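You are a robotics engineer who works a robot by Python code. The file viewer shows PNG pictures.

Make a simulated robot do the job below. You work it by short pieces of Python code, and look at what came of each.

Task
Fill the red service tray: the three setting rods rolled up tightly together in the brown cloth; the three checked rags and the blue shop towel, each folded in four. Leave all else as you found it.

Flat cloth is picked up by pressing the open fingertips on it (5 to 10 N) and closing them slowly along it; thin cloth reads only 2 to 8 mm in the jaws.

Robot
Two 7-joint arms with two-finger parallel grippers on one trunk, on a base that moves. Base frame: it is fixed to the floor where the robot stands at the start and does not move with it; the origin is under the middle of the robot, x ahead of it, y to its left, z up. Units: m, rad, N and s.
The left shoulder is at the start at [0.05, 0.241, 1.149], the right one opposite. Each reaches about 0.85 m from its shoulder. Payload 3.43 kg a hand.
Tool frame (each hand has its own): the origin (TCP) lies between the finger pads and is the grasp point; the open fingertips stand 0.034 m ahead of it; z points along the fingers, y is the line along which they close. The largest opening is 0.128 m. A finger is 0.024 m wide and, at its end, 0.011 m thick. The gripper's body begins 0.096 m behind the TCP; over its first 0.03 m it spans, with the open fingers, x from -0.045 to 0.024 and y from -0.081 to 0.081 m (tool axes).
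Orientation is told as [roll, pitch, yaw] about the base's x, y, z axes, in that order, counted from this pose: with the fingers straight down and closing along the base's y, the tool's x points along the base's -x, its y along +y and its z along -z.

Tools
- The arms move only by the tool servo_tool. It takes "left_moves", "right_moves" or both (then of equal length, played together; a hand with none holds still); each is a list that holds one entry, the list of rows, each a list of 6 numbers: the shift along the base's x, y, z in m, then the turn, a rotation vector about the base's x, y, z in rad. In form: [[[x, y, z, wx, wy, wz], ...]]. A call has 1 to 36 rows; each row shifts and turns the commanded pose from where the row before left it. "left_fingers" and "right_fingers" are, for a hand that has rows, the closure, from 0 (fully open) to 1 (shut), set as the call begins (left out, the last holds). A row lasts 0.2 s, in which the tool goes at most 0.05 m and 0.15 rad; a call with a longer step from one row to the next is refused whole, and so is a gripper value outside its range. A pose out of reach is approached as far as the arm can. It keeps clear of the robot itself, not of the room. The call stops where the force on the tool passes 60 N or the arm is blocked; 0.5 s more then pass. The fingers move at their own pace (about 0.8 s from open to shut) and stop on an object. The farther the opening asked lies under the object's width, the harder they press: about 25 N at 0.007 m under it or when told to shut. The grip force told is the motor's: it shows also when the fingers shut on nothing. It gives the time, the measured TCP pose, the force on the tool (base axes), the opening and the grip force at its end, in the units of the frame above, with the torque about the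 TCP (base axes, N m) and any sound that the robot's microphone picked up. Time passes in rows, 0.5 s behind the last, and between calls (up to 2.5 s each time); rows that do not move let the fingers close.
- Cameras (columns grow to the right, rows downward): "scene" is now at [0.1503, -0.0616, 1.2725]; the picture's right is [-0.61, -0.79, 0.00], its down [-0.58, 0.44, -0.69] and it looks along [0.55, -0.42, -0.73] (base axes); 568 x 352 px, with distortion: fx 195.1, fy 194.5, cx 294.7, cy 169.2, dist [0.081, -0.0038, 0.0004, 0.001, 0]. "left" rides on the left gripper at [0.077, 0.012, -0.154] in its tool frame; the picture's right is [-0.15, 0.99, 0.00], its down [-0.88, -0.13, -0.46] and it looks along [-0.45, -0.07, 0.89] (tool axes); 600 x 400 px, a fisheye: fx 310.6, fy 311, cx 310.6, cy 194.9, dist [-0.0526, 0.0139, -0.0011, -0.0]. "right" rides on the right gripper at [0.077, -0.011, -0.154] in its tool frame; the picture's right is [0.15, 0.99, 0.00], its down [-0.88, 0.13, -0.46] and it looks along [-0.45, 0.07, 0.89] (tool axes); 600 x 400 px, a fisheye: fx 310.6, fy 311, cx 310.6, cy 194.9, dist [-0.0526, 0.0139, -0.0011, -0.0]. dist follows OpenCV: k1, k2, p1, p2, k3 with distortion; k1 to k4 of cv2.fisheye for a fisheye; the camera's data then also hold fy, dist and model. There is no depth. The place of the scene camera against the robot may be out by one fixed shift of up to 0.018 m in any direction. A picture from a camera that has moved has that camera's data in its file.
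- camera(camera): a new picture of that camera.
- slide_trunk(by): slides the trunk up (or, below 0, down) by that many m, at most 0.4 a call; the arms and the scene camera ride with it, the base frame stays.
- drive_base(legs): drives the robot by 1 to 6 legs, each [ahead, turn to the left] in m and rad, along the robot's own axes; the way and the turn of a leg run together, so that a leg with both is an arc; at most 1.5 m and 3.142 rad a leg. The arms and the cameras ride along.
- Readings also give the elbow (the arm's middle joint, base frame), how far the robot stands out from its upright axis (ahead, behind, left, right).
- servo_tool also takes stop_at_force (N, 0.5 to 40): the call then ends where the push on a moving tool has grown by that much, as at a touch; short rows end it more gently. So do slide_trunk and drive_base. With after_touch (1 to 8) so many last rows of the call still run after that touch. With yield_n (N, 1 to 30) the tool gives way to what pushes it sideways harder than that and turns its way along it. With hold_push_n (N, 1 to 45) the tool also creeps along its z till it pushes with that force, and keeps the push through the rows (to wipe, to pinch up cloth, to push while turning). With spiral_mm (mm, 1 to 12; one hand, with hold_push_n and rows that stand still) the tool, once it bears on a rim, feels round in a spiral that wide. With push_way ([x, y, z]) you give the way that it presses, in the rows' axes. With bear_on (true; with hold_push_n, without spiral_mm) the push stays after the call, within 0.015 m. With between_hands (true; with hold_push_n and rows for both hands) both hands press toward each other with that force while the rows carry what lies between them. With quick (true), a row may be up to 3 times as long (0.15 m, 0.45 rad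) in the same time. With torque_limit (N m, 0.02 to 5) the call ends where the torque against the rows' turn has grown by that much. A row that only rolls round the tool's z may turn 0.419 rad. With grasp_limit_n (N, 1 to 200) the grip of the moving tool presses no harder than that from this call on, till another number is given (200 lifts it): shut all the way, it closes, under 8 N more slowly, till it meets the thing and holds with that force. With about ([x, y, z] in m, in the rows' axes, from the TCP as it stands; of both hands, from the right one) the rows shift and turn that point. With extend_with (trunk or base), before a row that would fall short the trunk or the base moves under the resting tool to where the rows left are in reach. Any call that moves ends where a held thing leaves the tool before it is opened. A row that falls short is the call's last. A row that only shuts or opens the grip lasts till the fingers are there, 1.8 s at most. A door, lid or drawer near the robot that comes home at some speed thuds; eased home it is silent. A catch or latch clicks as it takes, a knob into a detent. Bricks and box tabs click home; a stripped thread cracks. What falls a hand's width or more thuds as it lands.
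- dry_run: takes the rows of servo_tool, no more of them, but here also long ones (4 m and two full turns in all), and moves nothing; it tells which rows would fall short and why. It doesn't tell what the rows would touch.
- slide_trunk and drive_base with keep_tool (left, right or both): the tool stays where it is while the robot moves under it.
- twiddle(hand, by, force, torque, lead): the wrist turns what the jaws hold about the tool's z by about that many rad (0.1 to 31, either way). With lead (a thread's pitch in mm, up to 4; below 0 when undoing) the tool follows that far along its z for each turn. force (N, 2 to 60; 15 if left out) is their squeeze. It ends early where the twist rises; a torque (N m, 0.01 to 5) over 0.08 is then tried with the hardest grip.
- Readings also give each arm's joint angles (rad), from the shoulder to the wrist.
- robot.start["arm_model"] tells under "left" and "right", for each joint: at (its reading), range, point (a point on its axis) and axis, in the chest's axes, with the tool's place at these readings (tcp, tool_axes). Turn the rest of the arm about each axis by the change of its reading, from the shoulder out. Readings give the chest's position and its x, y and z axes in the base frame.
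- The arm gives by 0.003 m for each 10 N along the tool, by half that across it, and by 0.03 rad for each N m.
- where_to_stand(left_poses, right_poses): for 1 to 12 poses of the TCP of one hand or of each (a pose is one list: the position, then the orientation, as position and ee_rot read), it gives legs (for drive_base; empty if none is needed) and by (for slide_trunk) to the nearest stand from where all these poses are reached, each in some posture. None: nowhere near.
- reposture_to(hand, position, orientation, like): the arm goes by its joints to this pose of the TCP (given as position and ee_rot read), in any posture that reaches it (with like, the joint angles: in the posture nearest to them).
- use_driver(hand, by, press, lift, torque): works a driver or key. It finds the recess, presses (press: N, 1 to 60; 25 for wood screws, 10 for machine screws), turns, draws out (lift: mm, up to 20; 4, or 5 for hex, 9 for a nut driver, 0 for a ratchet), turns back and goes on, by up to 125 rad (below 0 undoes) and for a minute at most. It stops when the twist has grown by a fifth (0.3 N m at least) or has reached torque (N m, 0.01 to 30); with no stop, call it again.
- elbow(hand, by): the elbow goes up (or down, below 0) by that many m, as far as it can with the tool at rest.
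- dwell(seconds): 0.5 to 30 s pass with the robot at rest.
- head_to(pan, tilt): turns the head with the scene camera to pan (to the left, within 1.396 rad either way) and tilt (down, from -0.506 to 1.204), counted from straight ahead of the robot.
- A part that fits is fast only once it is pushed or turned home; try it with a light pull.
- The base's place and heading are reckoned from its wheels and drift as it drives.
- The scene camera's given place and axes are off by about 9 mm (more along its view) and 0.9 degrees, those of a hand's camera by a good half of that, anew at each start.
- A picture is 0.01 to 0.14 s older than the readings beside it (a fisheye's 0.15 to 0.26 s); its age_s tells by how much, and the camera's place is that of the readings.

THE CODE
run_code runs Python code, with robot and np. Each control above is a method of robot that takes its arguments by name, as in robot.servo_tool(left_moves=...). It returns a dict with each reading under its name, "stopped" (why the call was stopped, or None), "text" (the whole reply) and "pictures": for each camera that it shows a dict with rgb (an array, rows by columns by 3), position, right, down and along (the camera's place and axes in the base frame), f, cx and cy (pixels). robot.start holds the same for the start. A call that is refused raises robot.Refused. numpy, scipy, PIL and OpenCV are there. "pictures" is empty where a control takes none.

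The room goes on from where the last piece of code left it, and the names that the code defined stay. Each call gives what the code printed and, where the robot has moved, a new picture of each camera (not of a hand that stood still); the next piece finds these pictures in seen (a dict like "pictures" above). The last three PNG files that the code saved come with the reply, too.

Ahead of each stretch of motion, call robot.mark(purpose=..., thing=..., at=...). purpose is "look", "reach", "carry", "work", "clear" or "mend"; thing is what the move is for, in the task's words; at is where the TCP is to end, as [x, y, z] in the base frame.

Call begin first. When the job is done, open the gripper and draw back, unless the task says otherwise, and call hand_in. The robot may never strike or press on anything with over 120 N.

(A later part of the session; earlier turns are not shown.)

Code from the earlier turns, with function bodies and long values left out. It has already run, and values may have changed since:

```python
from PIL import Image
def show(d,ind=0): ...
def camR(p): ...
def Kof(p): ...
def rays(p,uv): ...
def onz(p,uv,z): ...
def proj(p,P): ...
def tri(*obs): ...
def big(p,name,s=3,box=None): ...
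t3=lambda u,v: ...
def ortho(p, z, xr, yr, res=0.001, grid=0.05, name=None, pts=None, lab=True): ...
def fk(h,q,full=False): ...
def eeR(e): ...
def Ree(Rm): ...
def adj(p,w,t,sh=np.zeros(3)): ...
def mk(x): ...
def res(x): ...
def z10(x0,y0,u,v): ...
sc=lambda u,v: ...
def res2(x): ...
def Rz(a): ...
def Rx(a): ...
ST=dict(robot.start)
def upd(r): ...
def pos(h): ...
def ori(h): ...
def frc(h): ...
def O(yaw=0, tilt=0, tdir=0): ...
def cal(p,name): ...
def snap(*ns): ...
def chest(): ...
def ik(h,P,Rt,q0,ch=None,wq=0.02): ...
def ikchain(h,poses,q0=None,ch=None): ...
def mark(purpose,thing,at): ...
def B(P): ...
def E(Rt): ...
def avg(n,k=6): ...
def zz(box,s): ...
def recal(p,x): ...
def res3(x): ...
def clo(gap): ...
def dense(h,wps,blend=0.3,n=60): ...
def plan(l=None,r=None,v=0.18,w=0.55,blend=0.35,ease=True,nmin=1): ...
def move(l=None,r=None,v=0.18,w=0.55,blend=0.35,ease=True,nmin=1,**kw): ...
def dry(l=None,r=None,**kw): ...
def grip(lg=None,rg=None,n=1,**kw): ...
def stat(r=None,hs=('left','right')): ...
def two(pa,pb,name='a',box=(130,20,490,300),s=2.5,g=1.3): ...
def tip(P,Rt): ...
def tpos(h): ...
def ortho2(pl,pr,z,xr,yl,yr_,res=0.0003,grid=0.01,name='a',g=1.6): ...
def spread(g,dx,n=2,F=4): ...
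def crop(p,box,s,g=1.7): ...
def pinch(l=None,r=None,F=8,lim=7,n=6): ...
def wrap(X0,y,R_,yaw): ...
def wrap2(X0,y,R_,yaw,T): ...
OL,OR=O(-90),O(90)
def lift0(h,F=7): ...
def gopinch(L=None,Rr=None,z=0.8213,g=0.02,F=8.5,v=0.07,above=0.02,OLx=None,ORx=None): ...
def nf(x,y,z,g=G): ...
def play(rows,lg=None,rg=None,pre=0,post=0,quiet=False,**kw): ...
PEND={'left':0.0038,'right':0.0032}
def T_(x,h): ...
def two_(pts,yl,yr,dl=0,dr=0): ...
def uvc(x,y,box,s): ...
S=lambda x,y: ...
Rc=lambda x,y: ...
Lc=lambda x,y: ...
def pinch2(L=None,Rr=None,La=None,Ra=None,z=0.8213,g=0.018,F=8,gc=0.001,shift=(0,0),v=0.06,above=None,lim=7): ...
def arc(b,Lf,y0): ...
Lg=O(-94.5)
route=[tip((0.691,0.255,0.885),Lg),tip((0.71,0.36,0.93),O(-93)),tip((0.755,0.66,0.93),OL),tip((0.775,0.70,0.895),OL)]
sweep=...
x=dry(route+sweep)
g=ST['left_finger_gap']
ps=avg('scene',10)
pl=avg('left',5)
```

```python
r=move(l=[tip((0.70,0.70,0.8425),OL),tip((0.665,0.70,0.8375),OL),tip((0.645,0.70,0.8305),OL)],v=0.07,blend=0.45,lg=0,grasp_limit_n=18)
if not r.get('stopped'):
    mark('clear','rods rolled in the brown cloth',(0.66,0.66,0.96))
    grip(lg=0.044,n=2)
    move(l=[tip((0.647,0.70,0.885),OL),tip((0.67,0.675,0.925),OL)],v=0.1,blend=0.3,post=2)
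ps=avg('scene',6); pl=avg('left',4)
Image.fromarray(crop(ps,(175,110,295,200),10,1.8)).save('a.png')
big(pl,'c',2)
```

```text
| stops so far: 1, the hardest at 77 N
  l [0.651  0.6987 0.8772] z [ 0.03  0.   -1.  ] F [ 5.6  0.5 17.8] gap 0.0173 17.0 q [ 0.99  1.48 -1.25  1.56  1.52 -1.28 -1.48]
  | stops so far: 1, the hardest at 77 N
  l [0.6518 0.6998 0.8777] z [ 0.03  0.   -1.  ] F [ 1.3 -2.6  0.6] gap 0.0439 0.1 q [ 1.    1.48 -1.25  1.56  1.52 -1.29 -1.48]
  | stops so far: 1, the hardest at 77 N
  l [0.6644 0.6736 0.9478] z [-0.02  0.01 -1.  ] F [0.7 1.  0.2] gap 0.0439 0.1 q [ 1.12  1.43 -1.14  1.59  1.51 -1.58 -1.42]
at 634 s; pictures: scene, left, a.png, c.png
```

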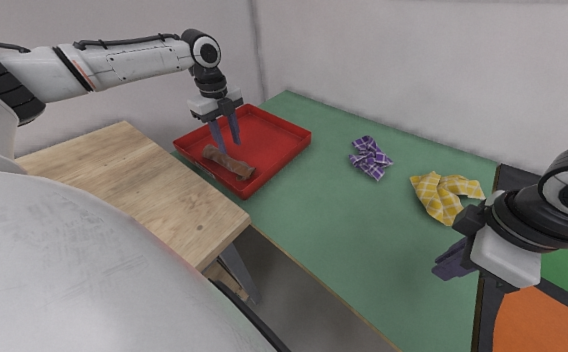

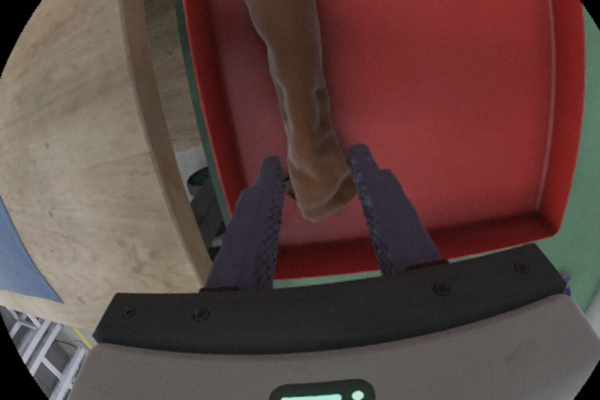

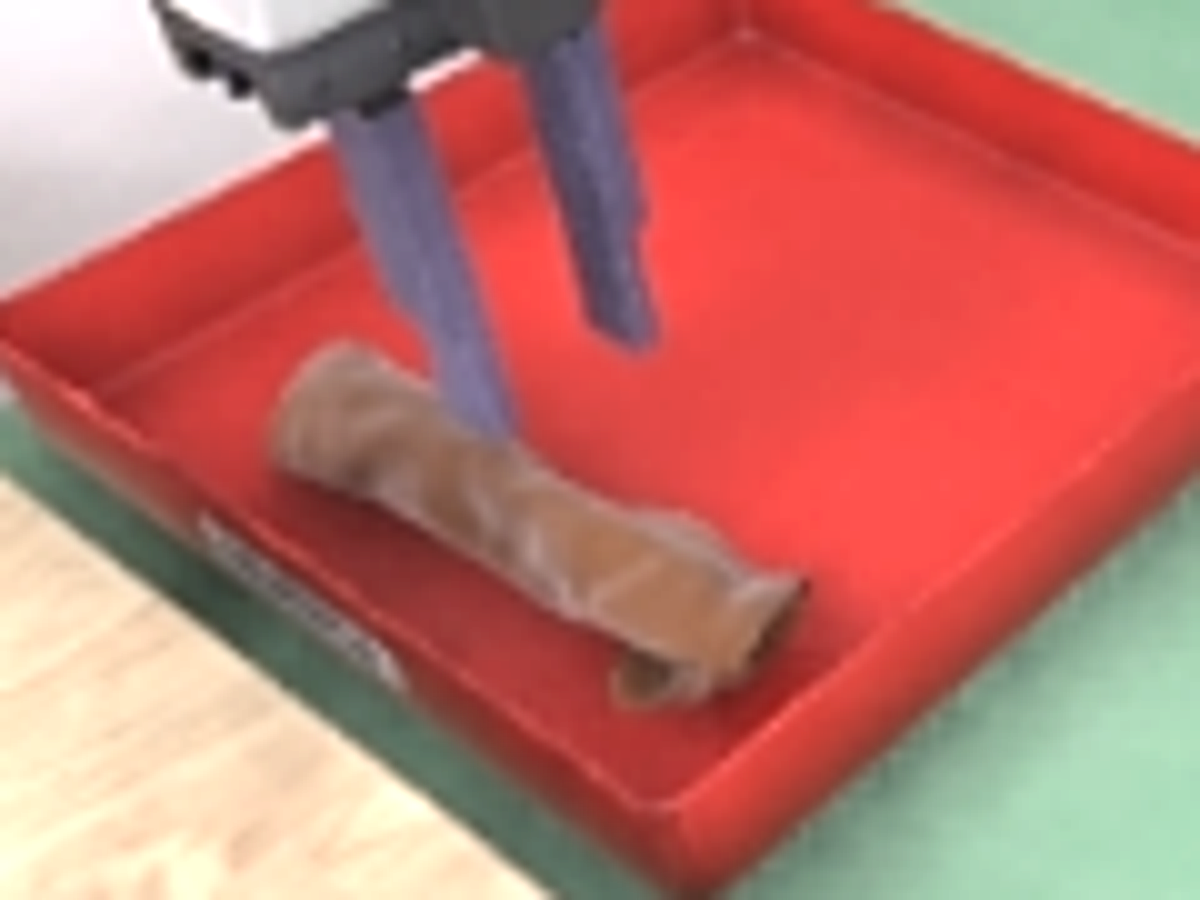

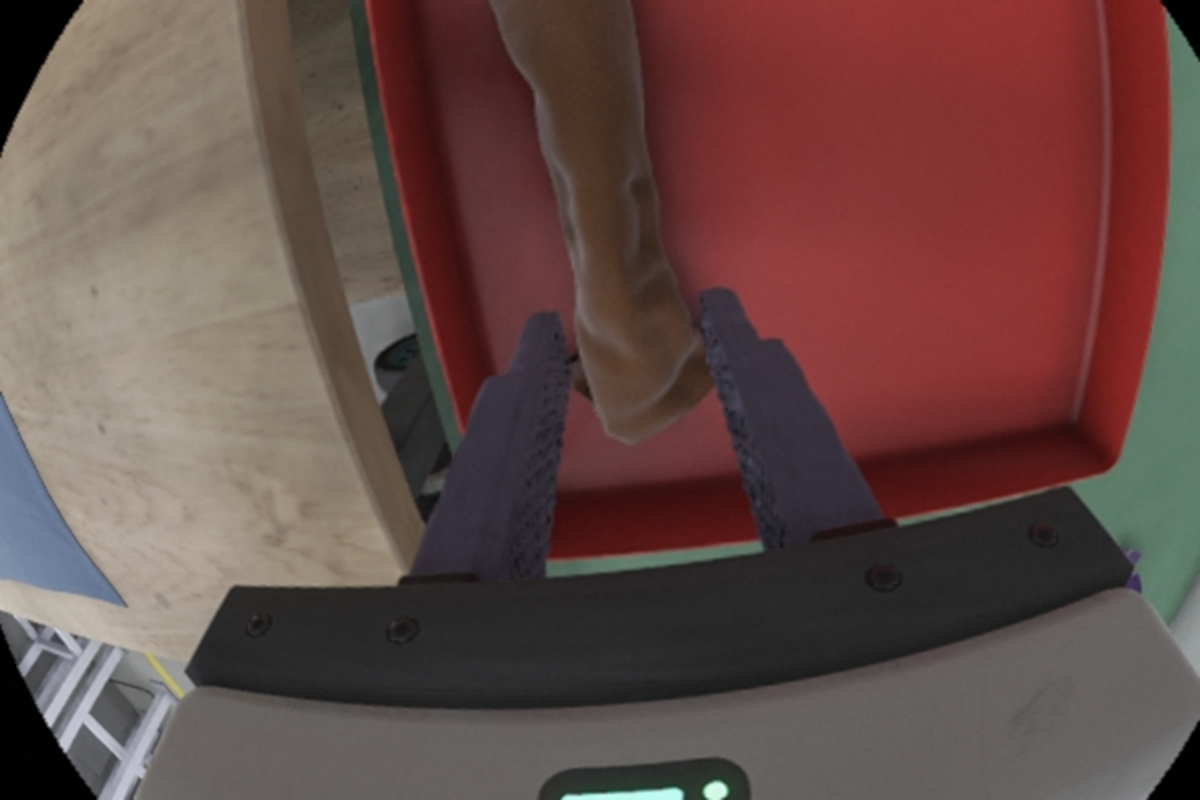

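```python
for j in robot.start['arm_model']['left']['joints'] if isinstance(robot.start['arm_model']['left'],dict) and 'joints' in robot.start['arm_model']['left'] else []: print(j['range'])
print({k:v for k,v in ST.items() if 'elbow' in k or 'chest' in k or 'trunk' in k})
print(r['text'])
a=ortho(pl,0.84,(0.57,0.72),(0.55,0.83),0.00025,0.01); Image.fromarray(np.clip(a*1.8,0,255).astype(np.uint8)).save('a.png')
a=ortho(ps,0.84,(0.57,0.72),(0.55,0.85),0.00025,0.01); Image.fromarray(np.clip(a*1.8,0,255).astype(np.uint8)).save('b.png')
```

```text
{'left_elbow': [0.739, -0.284, 1.189], 'right_elbow': [-0.137, -0.605, 1.145], 'trunk travel left (down, up)': [-0.38, 0.021], 'chest position': [0.1851, -0.2372, 1.2091], 'chest axes': [[0.1135, -0.9935, 0.0], [0.9935, 0.1135, 0.0], [0.0, 0.0, 1.0]]}
t: 629.4
left_position: [0.7716, -0.5627, 0.8772]
left_ee_rot: [0.035, 0.002, -3.018]
left_force: [1.2, -5.5, 17.8]
left_torque: [-0.06, 0.28, -0.18]
left_finger_gap: 0.0173
left_gripper_force: 17.0
left_joint angles: [0.993, 1.484, -1.253, 1.559, 1.522, -1.279, -1.485]
left_elbow: [0.74, -0.267, 1.189]
right_position: [0.1548, -0.6652, 0.9338]
right_ee_rot: [0.0, -0.002, 0.052]
right_force: [-0.2, 0.6, -0.4]
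right_torque: [-0.13, -0.01, 0.05]
right_finger_gap: 0.0122
right_gripper_force: 0.2
right_joint angles: [1.333, 0.464, -1.415, 1.808, 1.375, -1.665, -0.192]
right_elbow: [-0.138, -0.605, 1.145]
left joints allow a turn about the tool's z of: [1.396, -4.363]
trunk travel left (down, up): [-0.38, 0.021]
robot x, y, heading: [0.1849, -0.2369, -1.46]
stands out: [0.49, 0.28, 0.65, 0.42]
chest position: [0.1835, -0.2365, 1.2092]
chest axes: [[0.1134, -0.9935, 0.0009], [0.9935, 0.1134, 0.0016], [-0.0017, 0.0007, 1.0]]
head pan, tilt: [0.649, 0.799]
stops so far: 1, the hardest at 77 N
at 634 s; pictures: a.png, b.png
```

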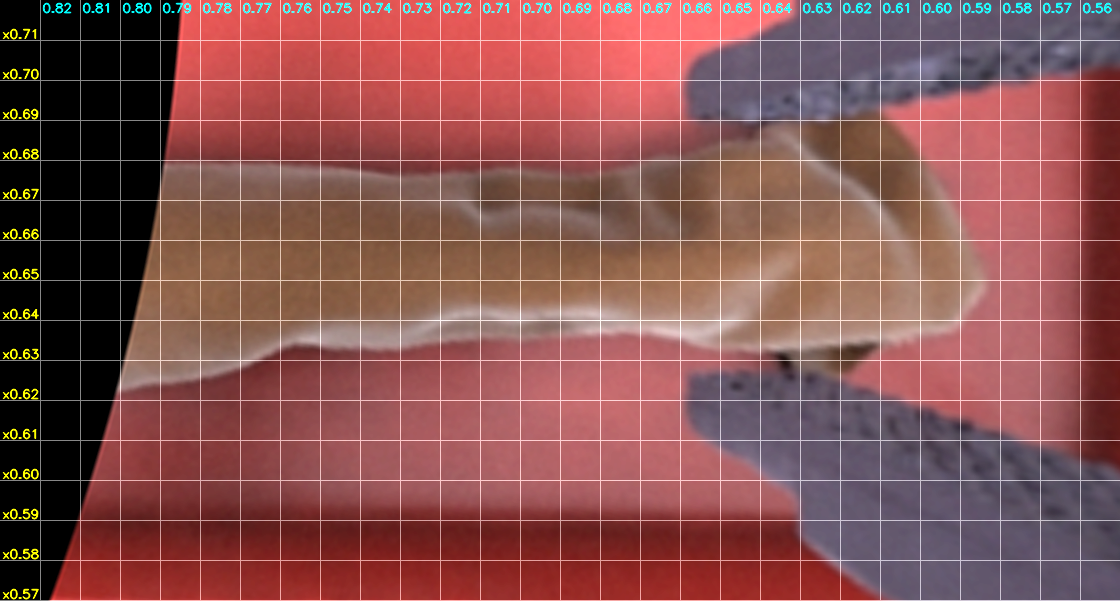

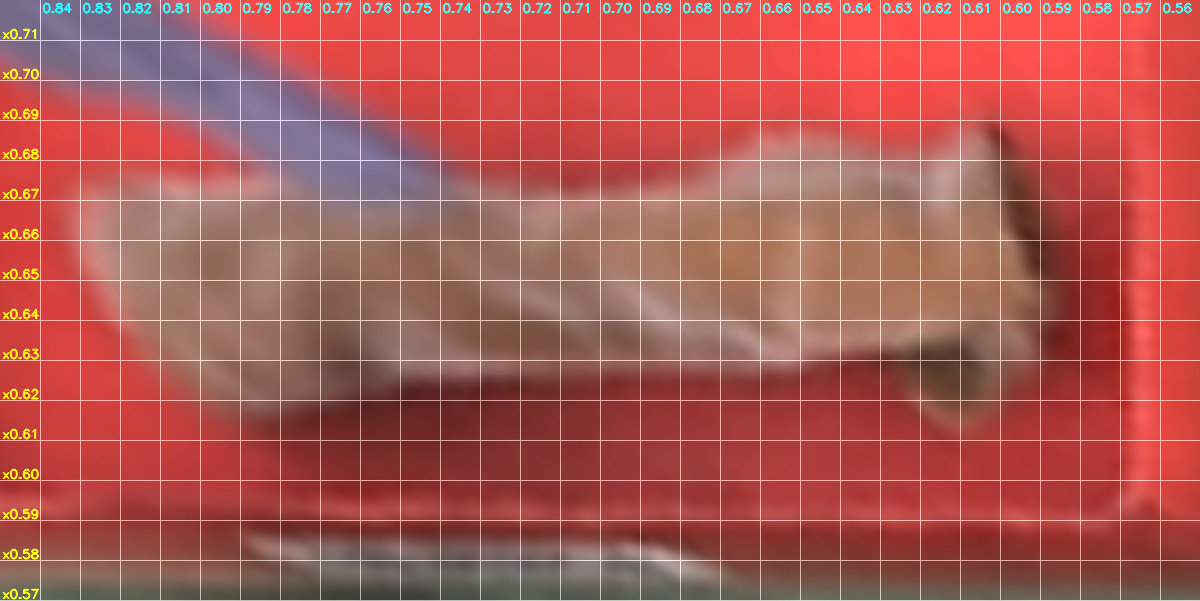

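```python
mark('reach','checked rags',(0.86,0.36,0.98))
upd(robot.head_to(pan=0.05,tilt=0.72))
ps0=avg('scene',8)
l=[tip((0.73,0.52,0.945),O(-75,6,0)),tip((0.88,0.36,0.95),O(-30,20,0)),tip((0.91,0.33,0.95),O(-10,24,0))]
r=[tip((0.76,0.07,0.925),O(60,8,0)),tip((0.86,0.07,0.945),O(25,18,0)),tip((0.89,0.07,0.95),O(10,24,0))]
a=ortho(ps0,0.835,(0.82,1.14),(-0.05,0.45),0.0004,0.02); Image.fromarray(np.clip(a*1.5,0,255).astype(np.uint8)).save('a.png')
dry(l,r)
```

```text
DRY every row is in reach
at 635 s; pictures: scene, a.png
```

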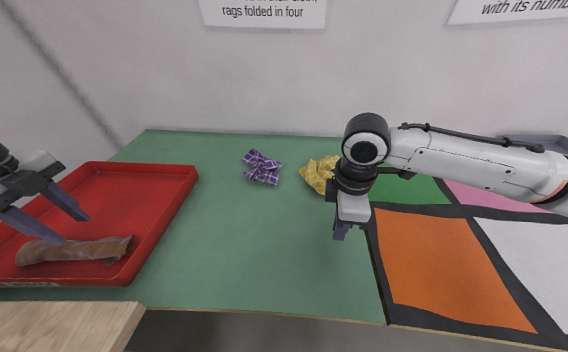

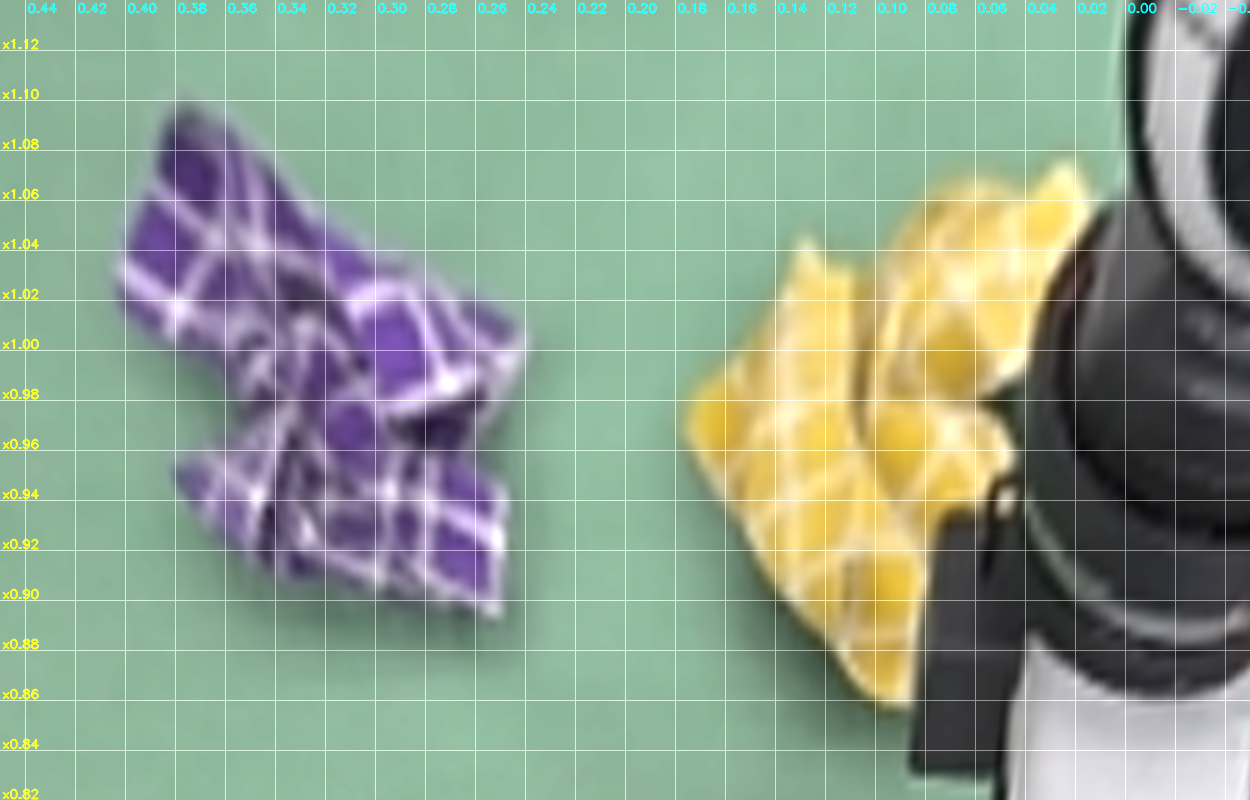

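```python
l=[tip((0.74,0.52,0.945),O(-90,6,0)),tip((0.88,0.32,0.955),O(-90,16,0)),tip((0.91,0.265,0.945),O(-90,20,0))]
r=[tip((0.76,0.08,0.925),O(90,8,0)),tip((0.87,0.11,0.95),O(90,18,0)),tip((0.90,0.125,0.95),O(90,22,0))]
x=dry(l,r)
if 'every row' in x['text']:
    move(l=l,r=r,v=0.2,blend=0.4,lg=0.02,rg=0.02,post=1)
    pl=avg('left',6); pr=avg('right',6)
    a=ortho(pl,0.835,(0.86,1.14),(0.20,0.44),0.00025,0.02); Image.fromarray(np.clip(a*1.6,0,255).astype(np.uint8)).save('a.png')
    a=ortho(pr,0.835,(0.83,1.11),(-0.04,0.21),0.00025,0.02); Image.fromarray(np.clip(a*1.25,0,255).astype(np.uint8)).save('b.png')
```

```text
DRY every row is in reach
  | stops so far: 1, the hardest at 77 N
  l [0.899  0.2656 0.9765] z [ 0.34 -0.   -0.94] F [-0.4  0.9  1.2] gap 0.02 0.1 q [ 1.36  0.31 -1.24  1.19  1.04 -1.51 -0.75]
  r [0.887  0.125  0.9813] z [ 0.37 -0.   -0.93] F [-0.8  0.5 -0.6] gap 0.02 0.1 q [ 1.48  0.14 -1.44  1.13  1.12 -1.43 -0.59]
at 638 s; pictures: scene, right, left, a.png, b.png
```

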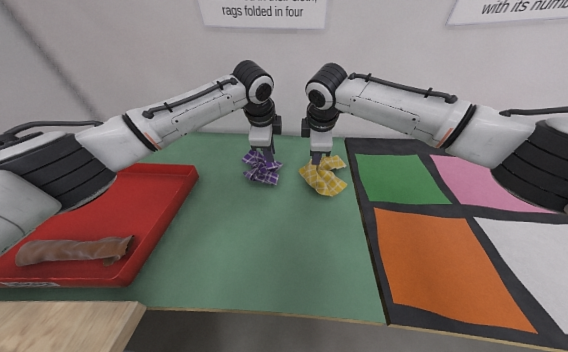

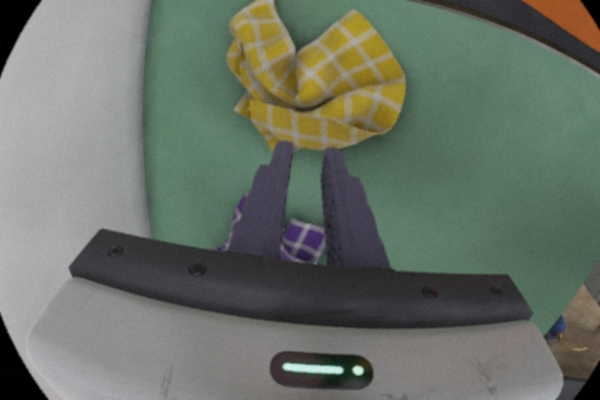

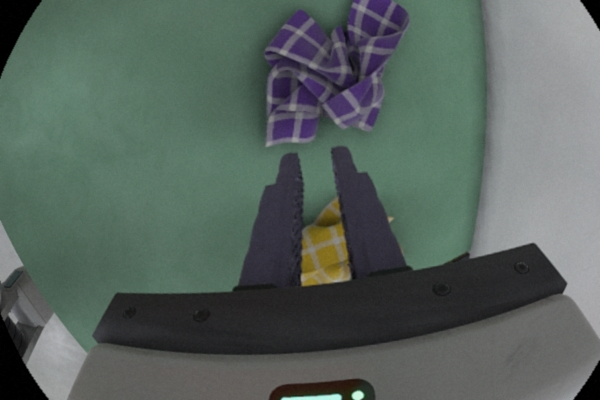

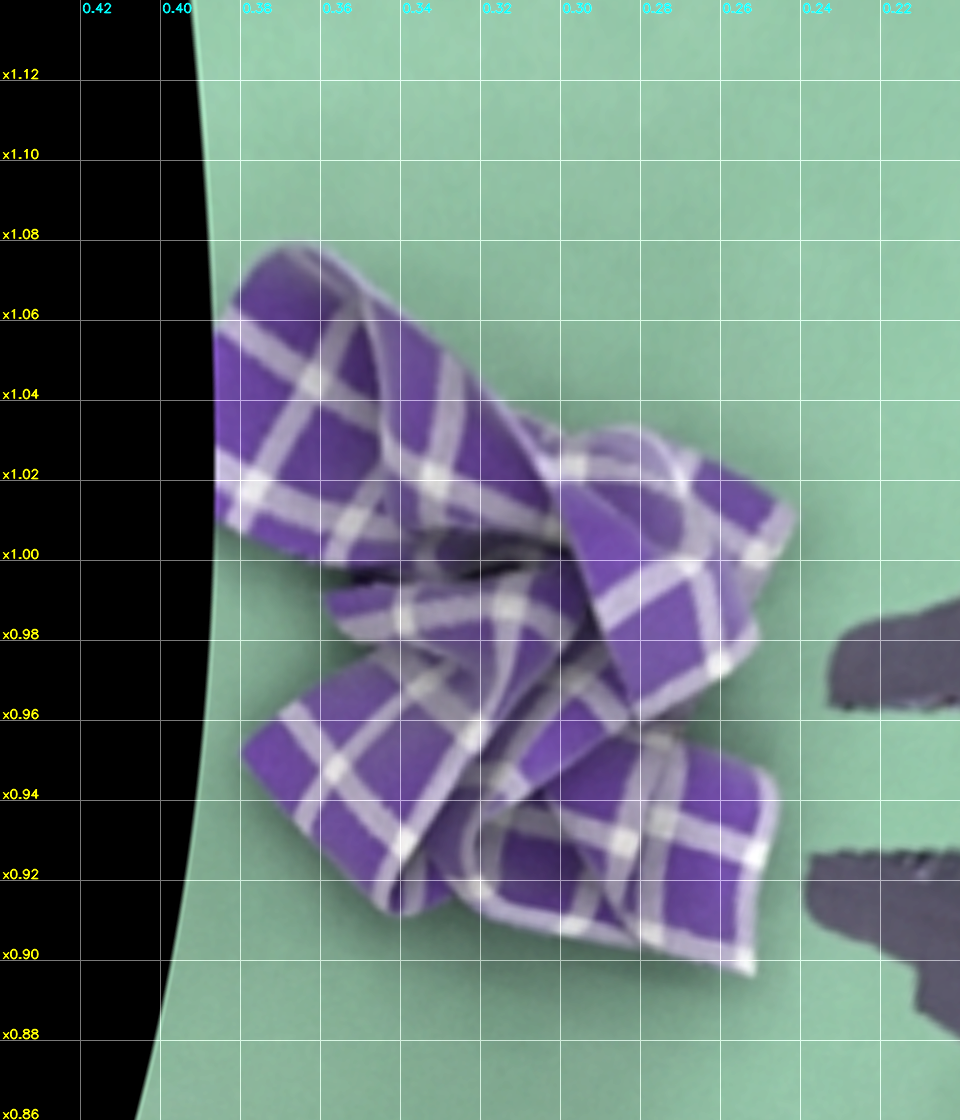

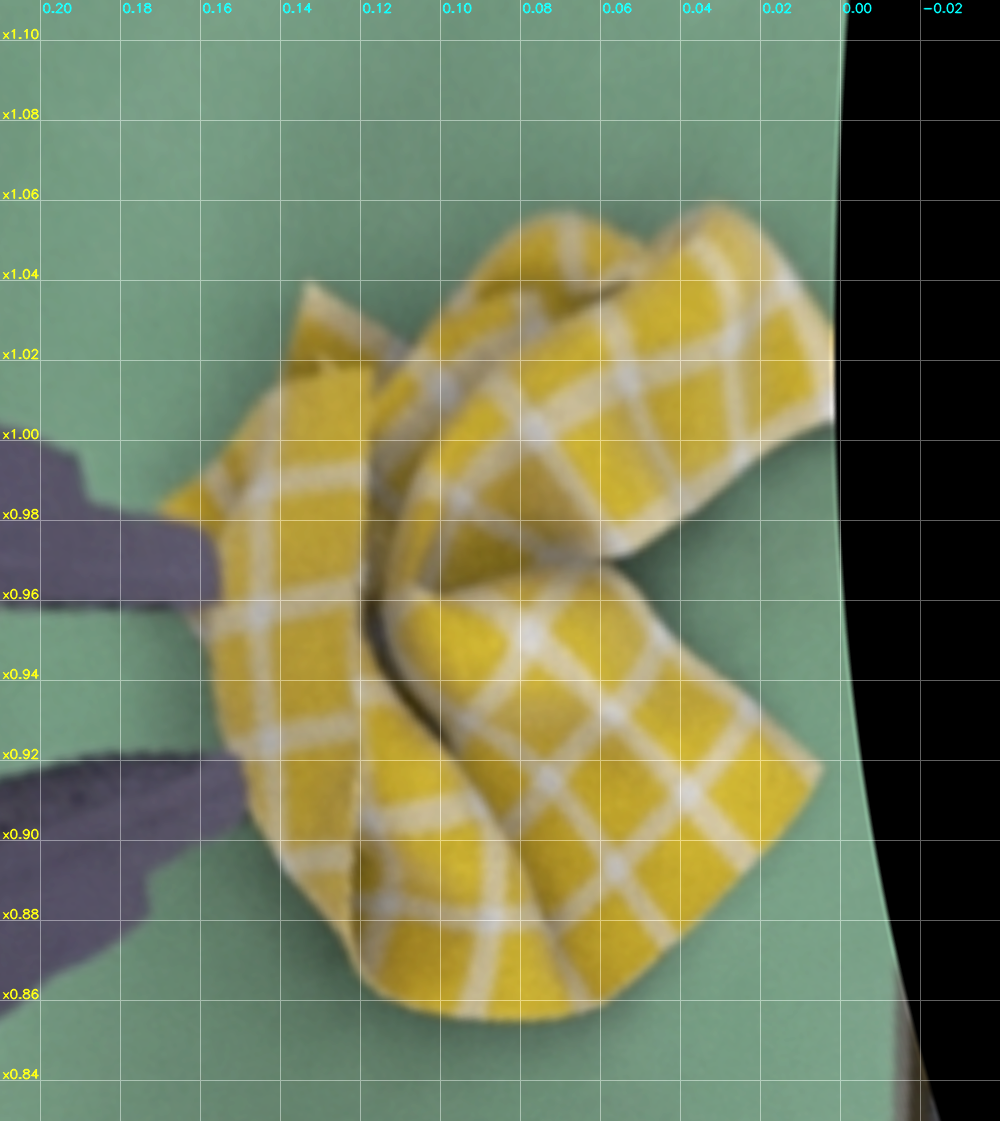

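```python
mark('reach','yellow checked rag',(0.895,0.035,0.856))
Ry=O(100,9,10)
l=[tip((0.86,0.33,0.95),O(-90,12,0)),tip((0.78,0.38,0.94),OL),tip((0.76,0.39,0.935),OL)]
r=[tip((0.90,0.06,0.90),O(96,14,5)),tip((0.903,0.033,0.85),Ry),tip((0.903,0.032,0.8245),Ry)]
x=dry(l,r)
if 'every row' in x['text']:
    move(l=l,r=r,v=0.13,blend=0.35,rg=0,grasp_limit_n=200)
    play({'right':np.zeros((4,6))},hold_push_n=6)
```

```text
DRY every row is in reach
  | stops so far: 1, the hardest at 77 N
  l [0.7592 0.3897 0.9696] z [ 0. -0. -1.] F [3.7 0.7 2.3] gap 0.02 0.0 q [ 1.27  0.74 -1.15  1.62  1.35 -1.78 -0.76]
  r [0.8979 0.0308 0.8586] z [ 0.15  0.04 -0.99] F [-0.   0.5  1.2] gap 0.0 19.1 q [ 1.3   0.19 -1.41  0.79  1.25 -1.31 -1.15]
  | stops so far: 1, the hardest at 77 N
  r [0.8989 0.031  0.8566] z [ 0.15  0.04 -0.99] F [-1.3  0.6  5.8] gap 0.0 19.5 q [ 1.3   0.18 -1.41  0.77  1.24 -1.31 -1.16]
at 642 s; pictures: scene, right, left
```

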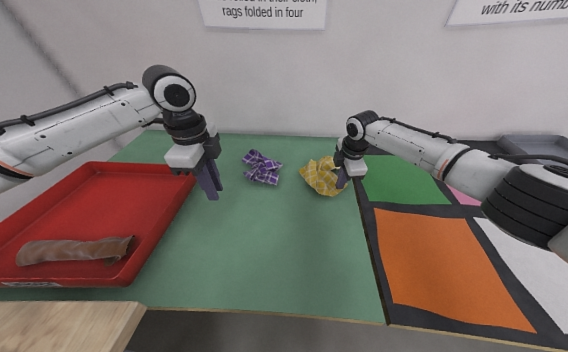

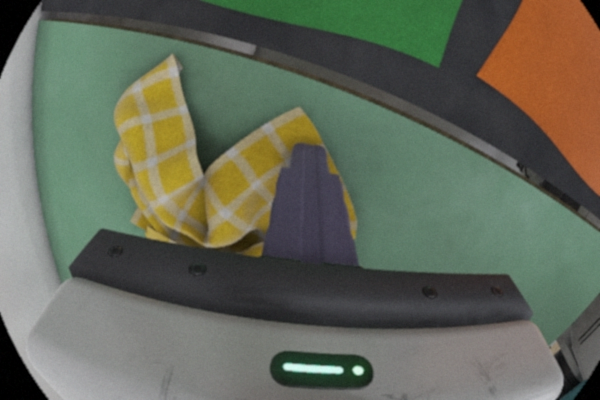

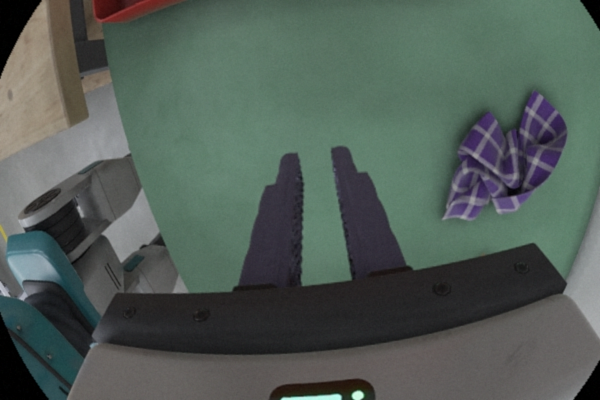

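```python
mark('work','yellow checked rag',(0.62,0.10,0.856))
P=pos('right'); PEND['right']=0
rows=plan(r=[((0.82,0.04,P[2]-0.0005),O(72,5,10)),((0.72,0.075,P[2]-0.001),O(57,1,10)),((0.615,0.105,P[2]-0.0012),O(55))],v=0.1,blend=0.49)
play(rows,hold_push_n=6)
ps=avg('scene',4); pl=avg('left',3); pr=avg('right',3)
a=ortho(ps,0.83,(0.54,0.98),(-0.03,0.42),0.0005,0.02); Image.fromarray(np.clip(a*1.3,0,255).astype(np.uint8)).save('a.png')
```

```text
| stops so far: 1, the hardest at 77 N
  r [0.6164 0.1053 0.8555] z [ 0. -0. -1.] F [1.4 0.6 6.2] gap 0.0 19.0 q [ 1.04  0.39 -1.4   1.92  1.09 -1.7   0.48]
at 646 s; pictures: scene, right, a.png
```

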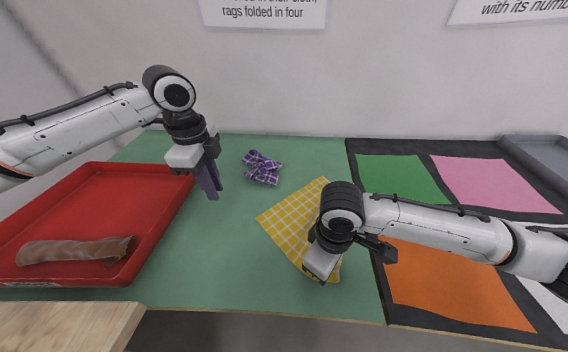

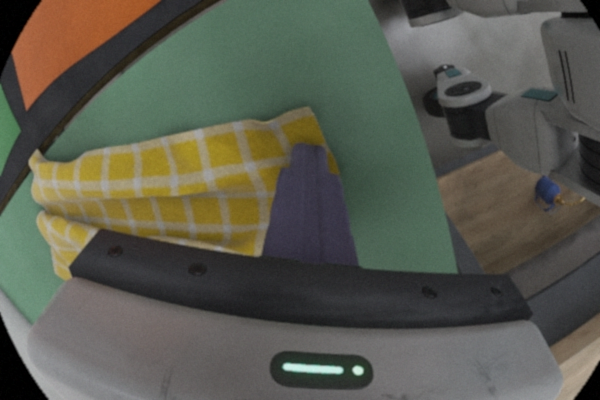

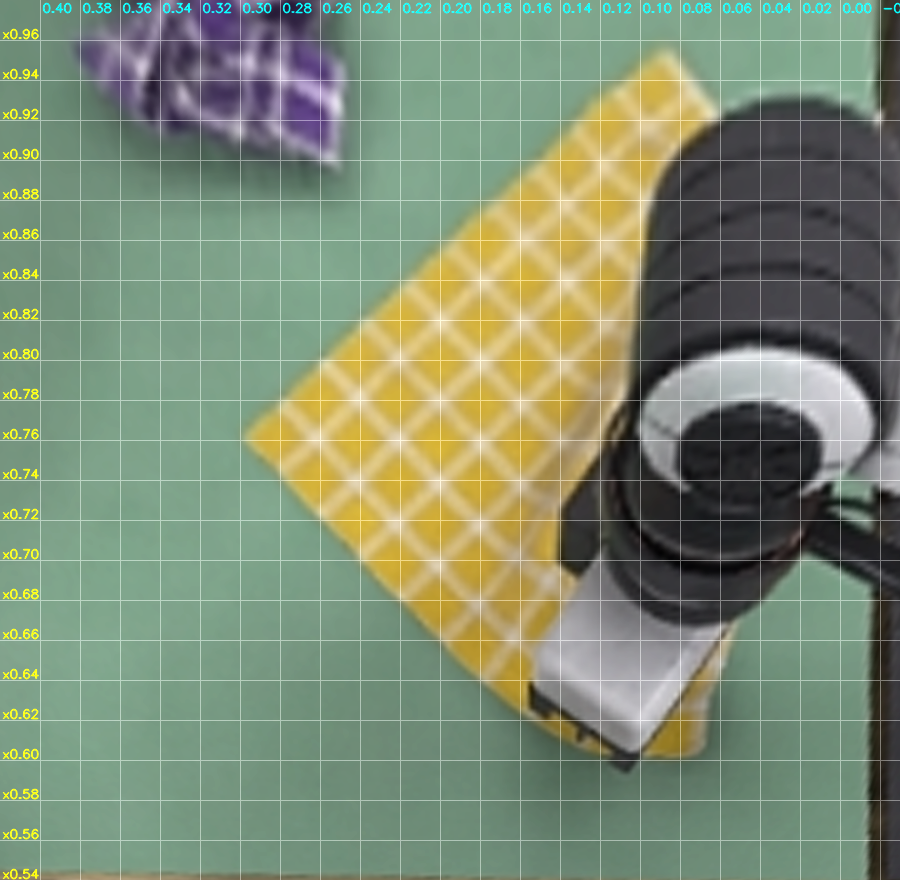

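```python
mark('reach','yellow checked rag',(0.762,0.269,0.856))
La=O(-130)
move(l=[tip((0.762,0.29,0.88),O(-118)),tip((0.762,0.269,0.85),La),tip((0.762,0.269,0.8228),La)],v=0.13,w=0.7,blend=0.35,lg=0,grasp_limit_n=200,quiet=True)
play({'left':np.zeros((3,6))},hold_push_n=5,quiet=True); PEND['left']=0; PEND['right']=0
mark('work','yellow checked rag',(0.597,0.357,0.856))
zl=pos('left')[2]; zr=pos('right')[2]
c0=np.array([0.6164,0.1053]); c1=np.array([0.600,0.128]); l=[];r=[]
for t in (0.25,0.5,0.75,1.0):
    c=c0+(c1-c0)*t; a=np.radians(48.4+(91-48.4)*t); rad=0.219+0.008*t
    l.append(((c[0]+rad*np.cos(a),c[1]+rad*np.sin(a),zl),O(-130+42*t))); r.append(((c[0],c[1],zr),O(55)))
play(plan(l,r,v=0.09,blend=0.49),hold_push_n=5)
ps=avg('scene',4); pl=avg('left',3); pr=avg('right',3)
a=ortho(ps,0.823,(0.54,0.94),(-0.03,0.45),0.0005,0.02); Image.fromarray(np.clip(a*1.3,0,255).astype(np.uint8)).save('a.png')
```

```text
| stops so far: 1, the hardest at 77 N
  l [0.5971 0.3552 0.8558] z [ 0.01 -0.   -1.  ] F [ 4.4 -0.5  7.2] gap 0.0 19.6 q [ 0.92  0.92 -1.27  2.2   1.12 -1.6  -0.32]
  r [0.5992 0.1274 0.8555] z [-0. -0. -1.] F [ 1.  -0.8  4.8] gap 0.0 18.9 q [ 1.03  0.33 -1.41  1.92  1.08 -1.72  0.55]
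at 652 s; pictures: scene, right, left, a.png
```

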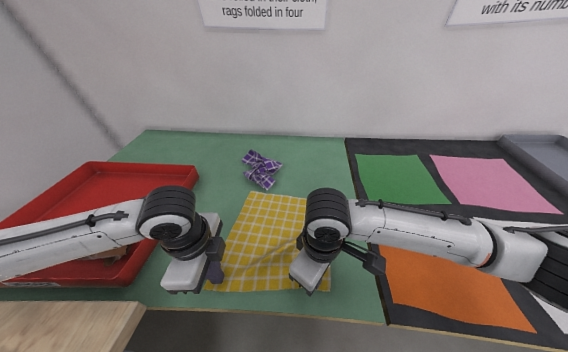

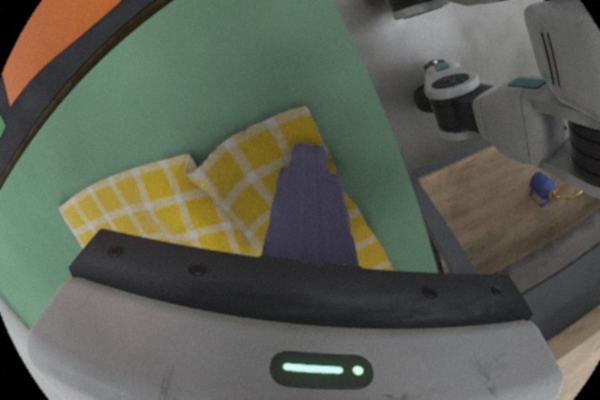

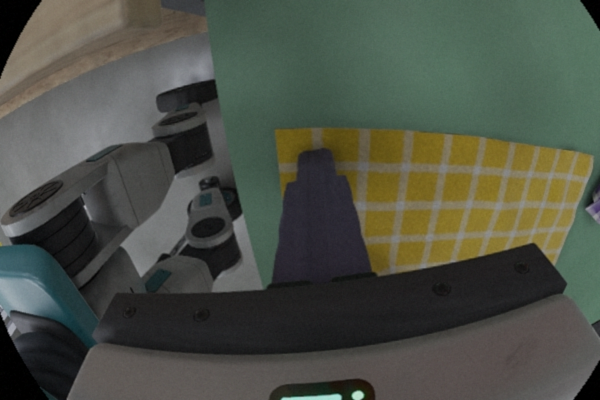

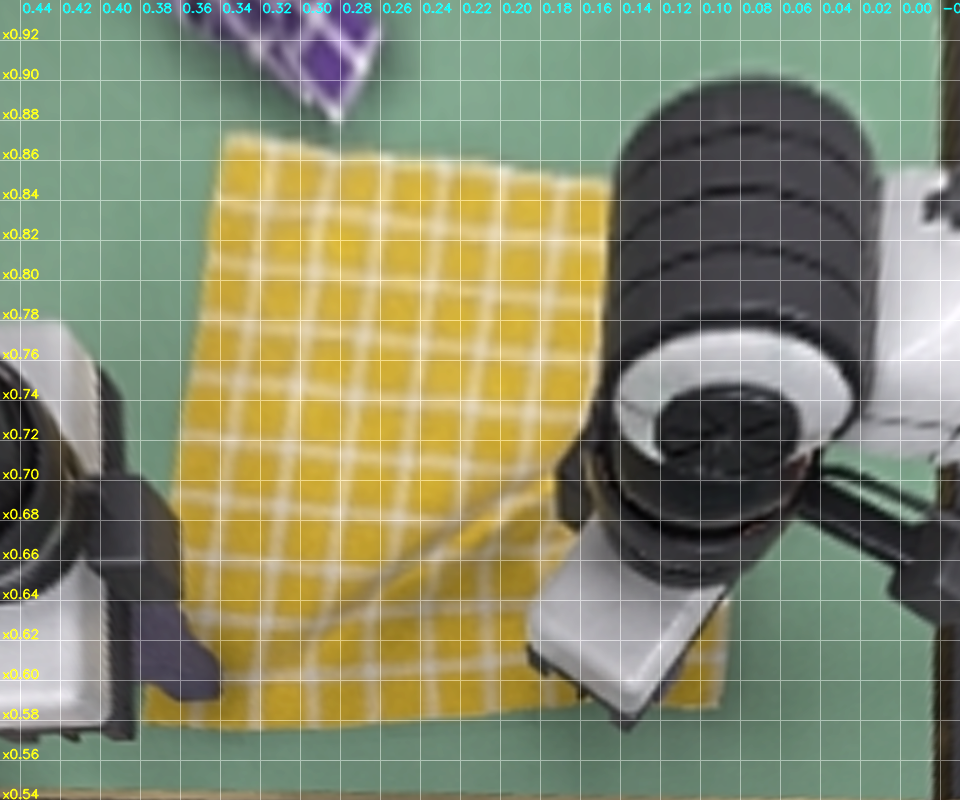

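```python
PEND['left']=0; PEND['right']=0
pL=pos('left'); pR=pos('right')
play(plan([(pL+np.array([0.004,0,0]),O(-93))],[(pR+np.array([-0.028,0.003,0]),O(48))],v=0.06),hold_push_n=5,quiet=True)
mark('reach','yellow checked rag',(0.82,0.09,0.90))
l=[tip((0.60,0.352,0.87),O(-90)),tip((0.595,0.26,0.90),O(-50)),tip((0.585,0.15,0.89),O(-12))]
r=[tip((0.58,0.125,0.87),O(46)),tip((0.72,0.08,0.90),O(22)),tip((0.815,0.085,0.89),O(-5))]
x=dry(l,r)
if 'every row' in x['text']:
    move(l=l,r=r,v=0.18,w=0.7,blend=0.35,lg=0.02,rg=0.02,post=1)
    ps=avg('scene',4); pl=avg('left',3); pr=avg('right',3)
    a=ortho(ps,0.823,(0.54,0.94),(-0.03,0.45),0.0005,0.02); Image.fromarray(np.clip(a*1.3,0,255).astype(np.uint8)).save('a.png')
    two(pl,pr,'c',box=(0,0,600,320),s=1.5,g=1.3)
```

```text
DRY every row is in reach
  | stops so far: 1, the hardest at 77 N
  l [0.5859 0.1495 0.9244] z [-0.01 -0.01 -1.  ] F [ 0.7 -0.6  0.8] gap 0.02 0.0 q [ 1.23  0.23 -1.42  1.96  1.3  -1.75  1.46]
  r [0.815  0.0843 0.9231] z [-0.01  0.   -1.  ] F [-1.5  1.3  0. ] gap 0.02 0.0 q [ 1.31  0.19 -1.26  1.1   1.23 -1.68  0.94]
at 656 s; pictures: scene, right, left, a.png, c.png
```

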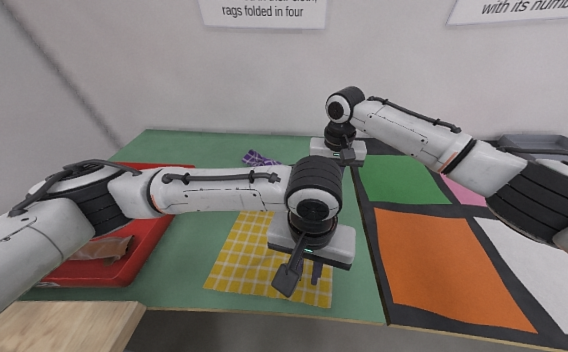

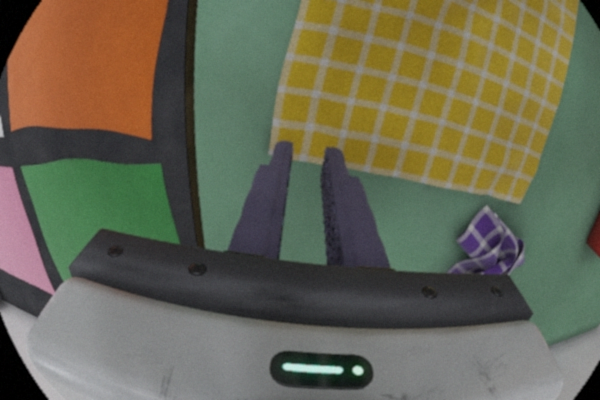

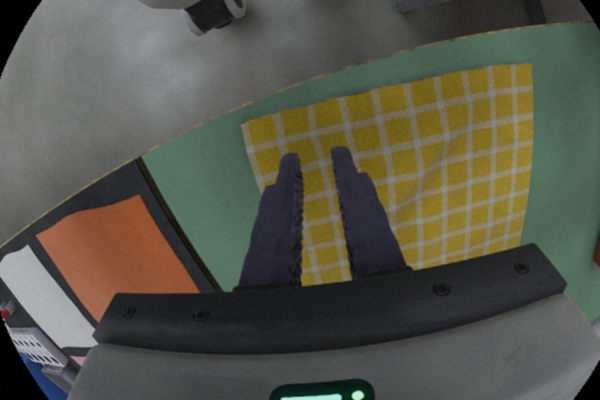

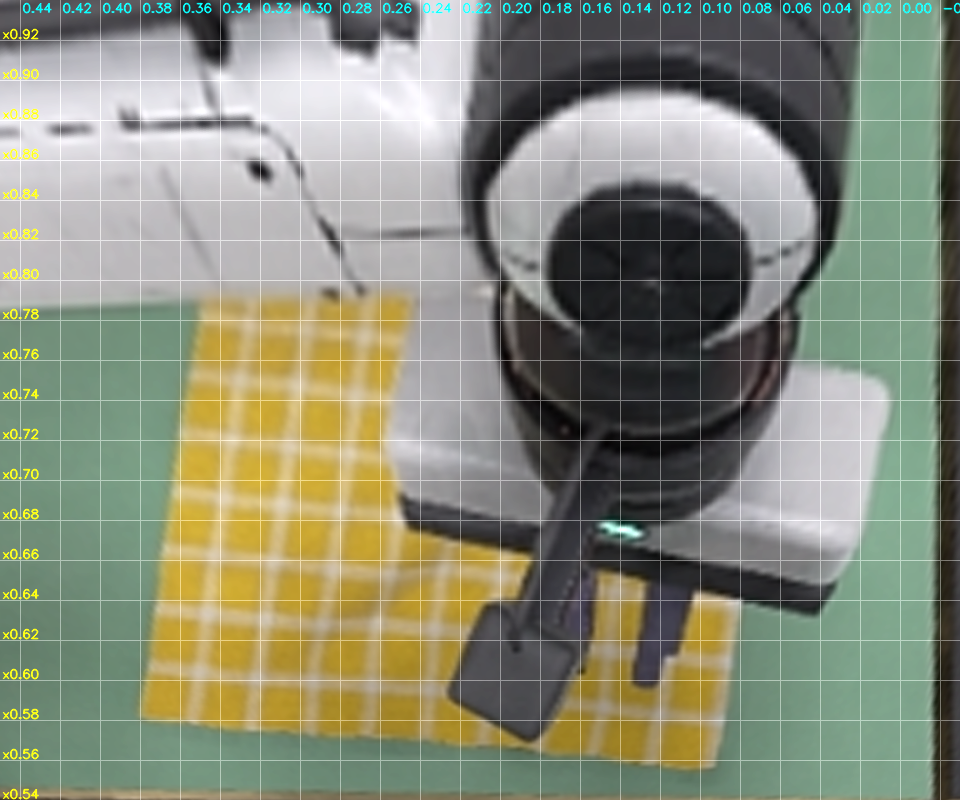

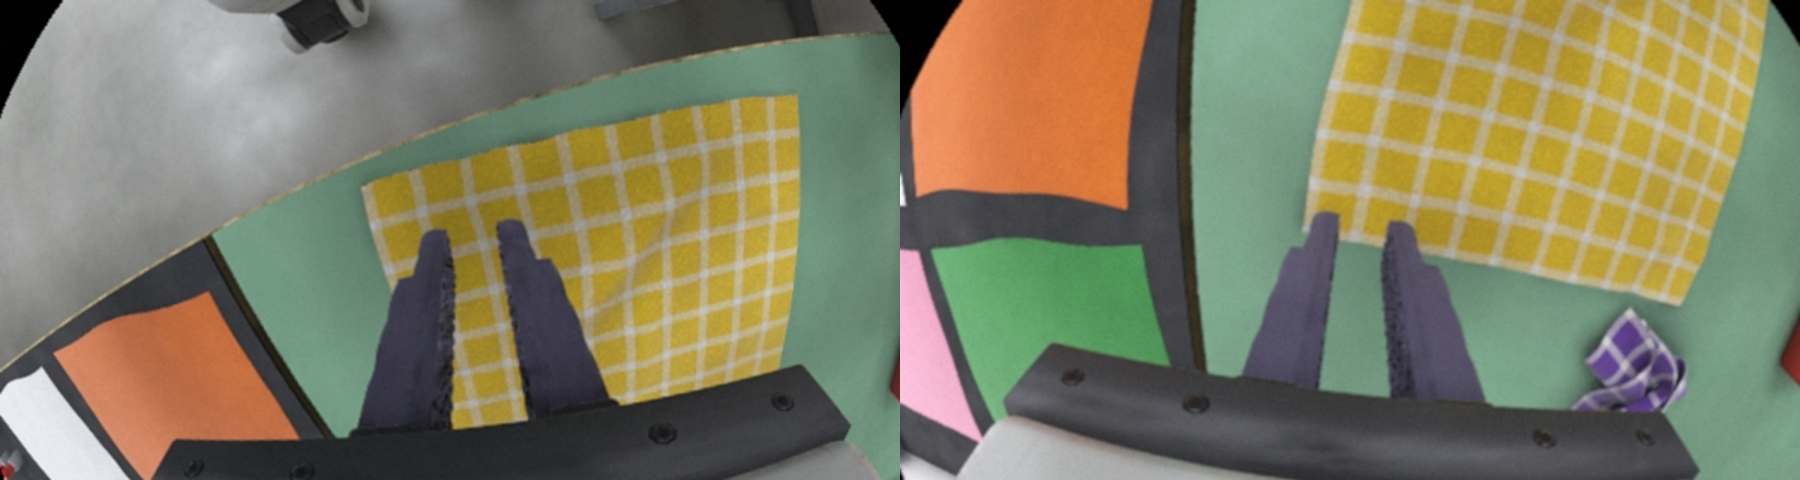

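```python
NR,NL=onz(pl,[(241.5,124),(532.5,63.5)],0.822); FR,FL=onz(pr,[(268.5,153),(521,203)],0.822)
print(np.round([NR,NL,FR,FL],4)); print([round(float(np.linalg.norm(a-b)),3) for a,b in((NR,NL),(FR,FL),(NR,FR),(NL,FL))])
a=ortho(pl,0.822,(0.53,0.70),(0.03,0.42),0.0004,0.02,pts=[NR,NL]); b=ortho(pr,0.822,(0.73,0.90),(0.03,0.42),0.0004,0.02,pts=[FR,FL])
Image.fromarray(np.vstack([b,a])).save('a.png')
```

```text
[[0.5524 0.0932 0.822 ]
 [0.5785 0.3802 0.822 ]
 [0.8337 0.0505 0.822 ]
 [0.8708 0.3351 0.822 ]]
[0.288, 0.287, 0.285, 0.296]
at 656 s; pictures: a.png
```

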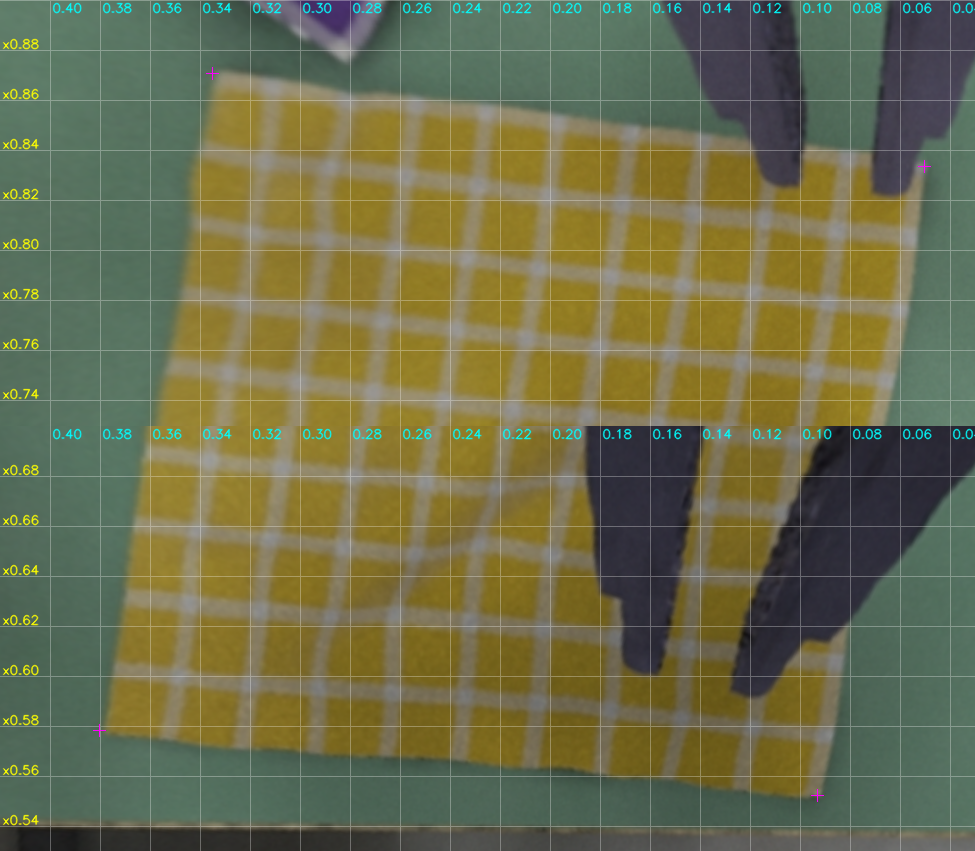

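```python
def unit(v): v=np.array(v,float); return v/np.linalg.norm(v)
def inset(Pc,Pother,Q,de=0.015,ds=0.022):
    return np.array(Pc[:2])+de*unit(np.array(Q[:2])-Pc[:2])+ds*unit(np.array(Pother[:2])-Pc[:2])
def foldpath(p,q,yaw,u,tilt_end=0,hk=0.42,hend=0.012,tilt0=0):
    p=np.array(p);q=np.array(q);D=np.linalg.norm(q-p); hd=np.degrees(np.arctan2(u[1],u[0])); out=[]
    for s,h in((0.10,0.36),(0.28,0.80),(0.5,1.0),(0.72,0.80),(0.90,0.36),(1.0,0)):
        c=p+(q-p)*s; out.append(tip((c[0],c[1],ZC+max(hend,h*hk*D) if s<1 else ZC+hend),O(yaw,tilt0+(tilt_end-tilt0)*min(1,s*1.15),hd)))
    return out
ZC=0.8213
NL=np.array([0.5785,0.378,0.822])
u=unit((NL+FL-NR-FR)[:2]); yaw=np.degrees(np.arctan2(u[1],u[0]))-90
pN=inset(NR,FR,NL); pF=inset(FR,NR,FL); qN=inset(NL,FL,NR)-0.008*u; qF=inset(FL,NL,FR)-0.008*u
print(yaw,pN,pF,qN,qF)
Oy=O(yaw)
x=dry([tip((*pN,0.8228),Oy)]+foldpath(pN,qN,yaw,u),[tip((*pF,0.8228),Oy)]+foldpath(pF,qF,yaw,u,24))
if 'every row' in x['text']:
    mark('reach','yellow checked rag',(*pF,0.855))
    pinch2(pN,pF,Oy,Oy,g=0.02,F=8.5,gc=0,v=0.09,above=0.025)
    pl=avg('left',2); pr=avg('right',2)
    two(pl,pr,'c',box=(0,0,600,320),s=1.5,g=1.3)
```

```text
-6.333762485065918 [0.5755 0.1048] [0.8139 0.0687] [0.598  0.3519] [0.8462 0.3155]
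DRY right hand would fall short: row 9 (row 9: the arm would meet the robot's body; short by 0.023 m and 0.0 rad; the last pose is in reach with the trunk moved by -0.1 m; with extend_with the robot looks for a place from which the rows are in reach)
at 656 s; pictures: scene
```

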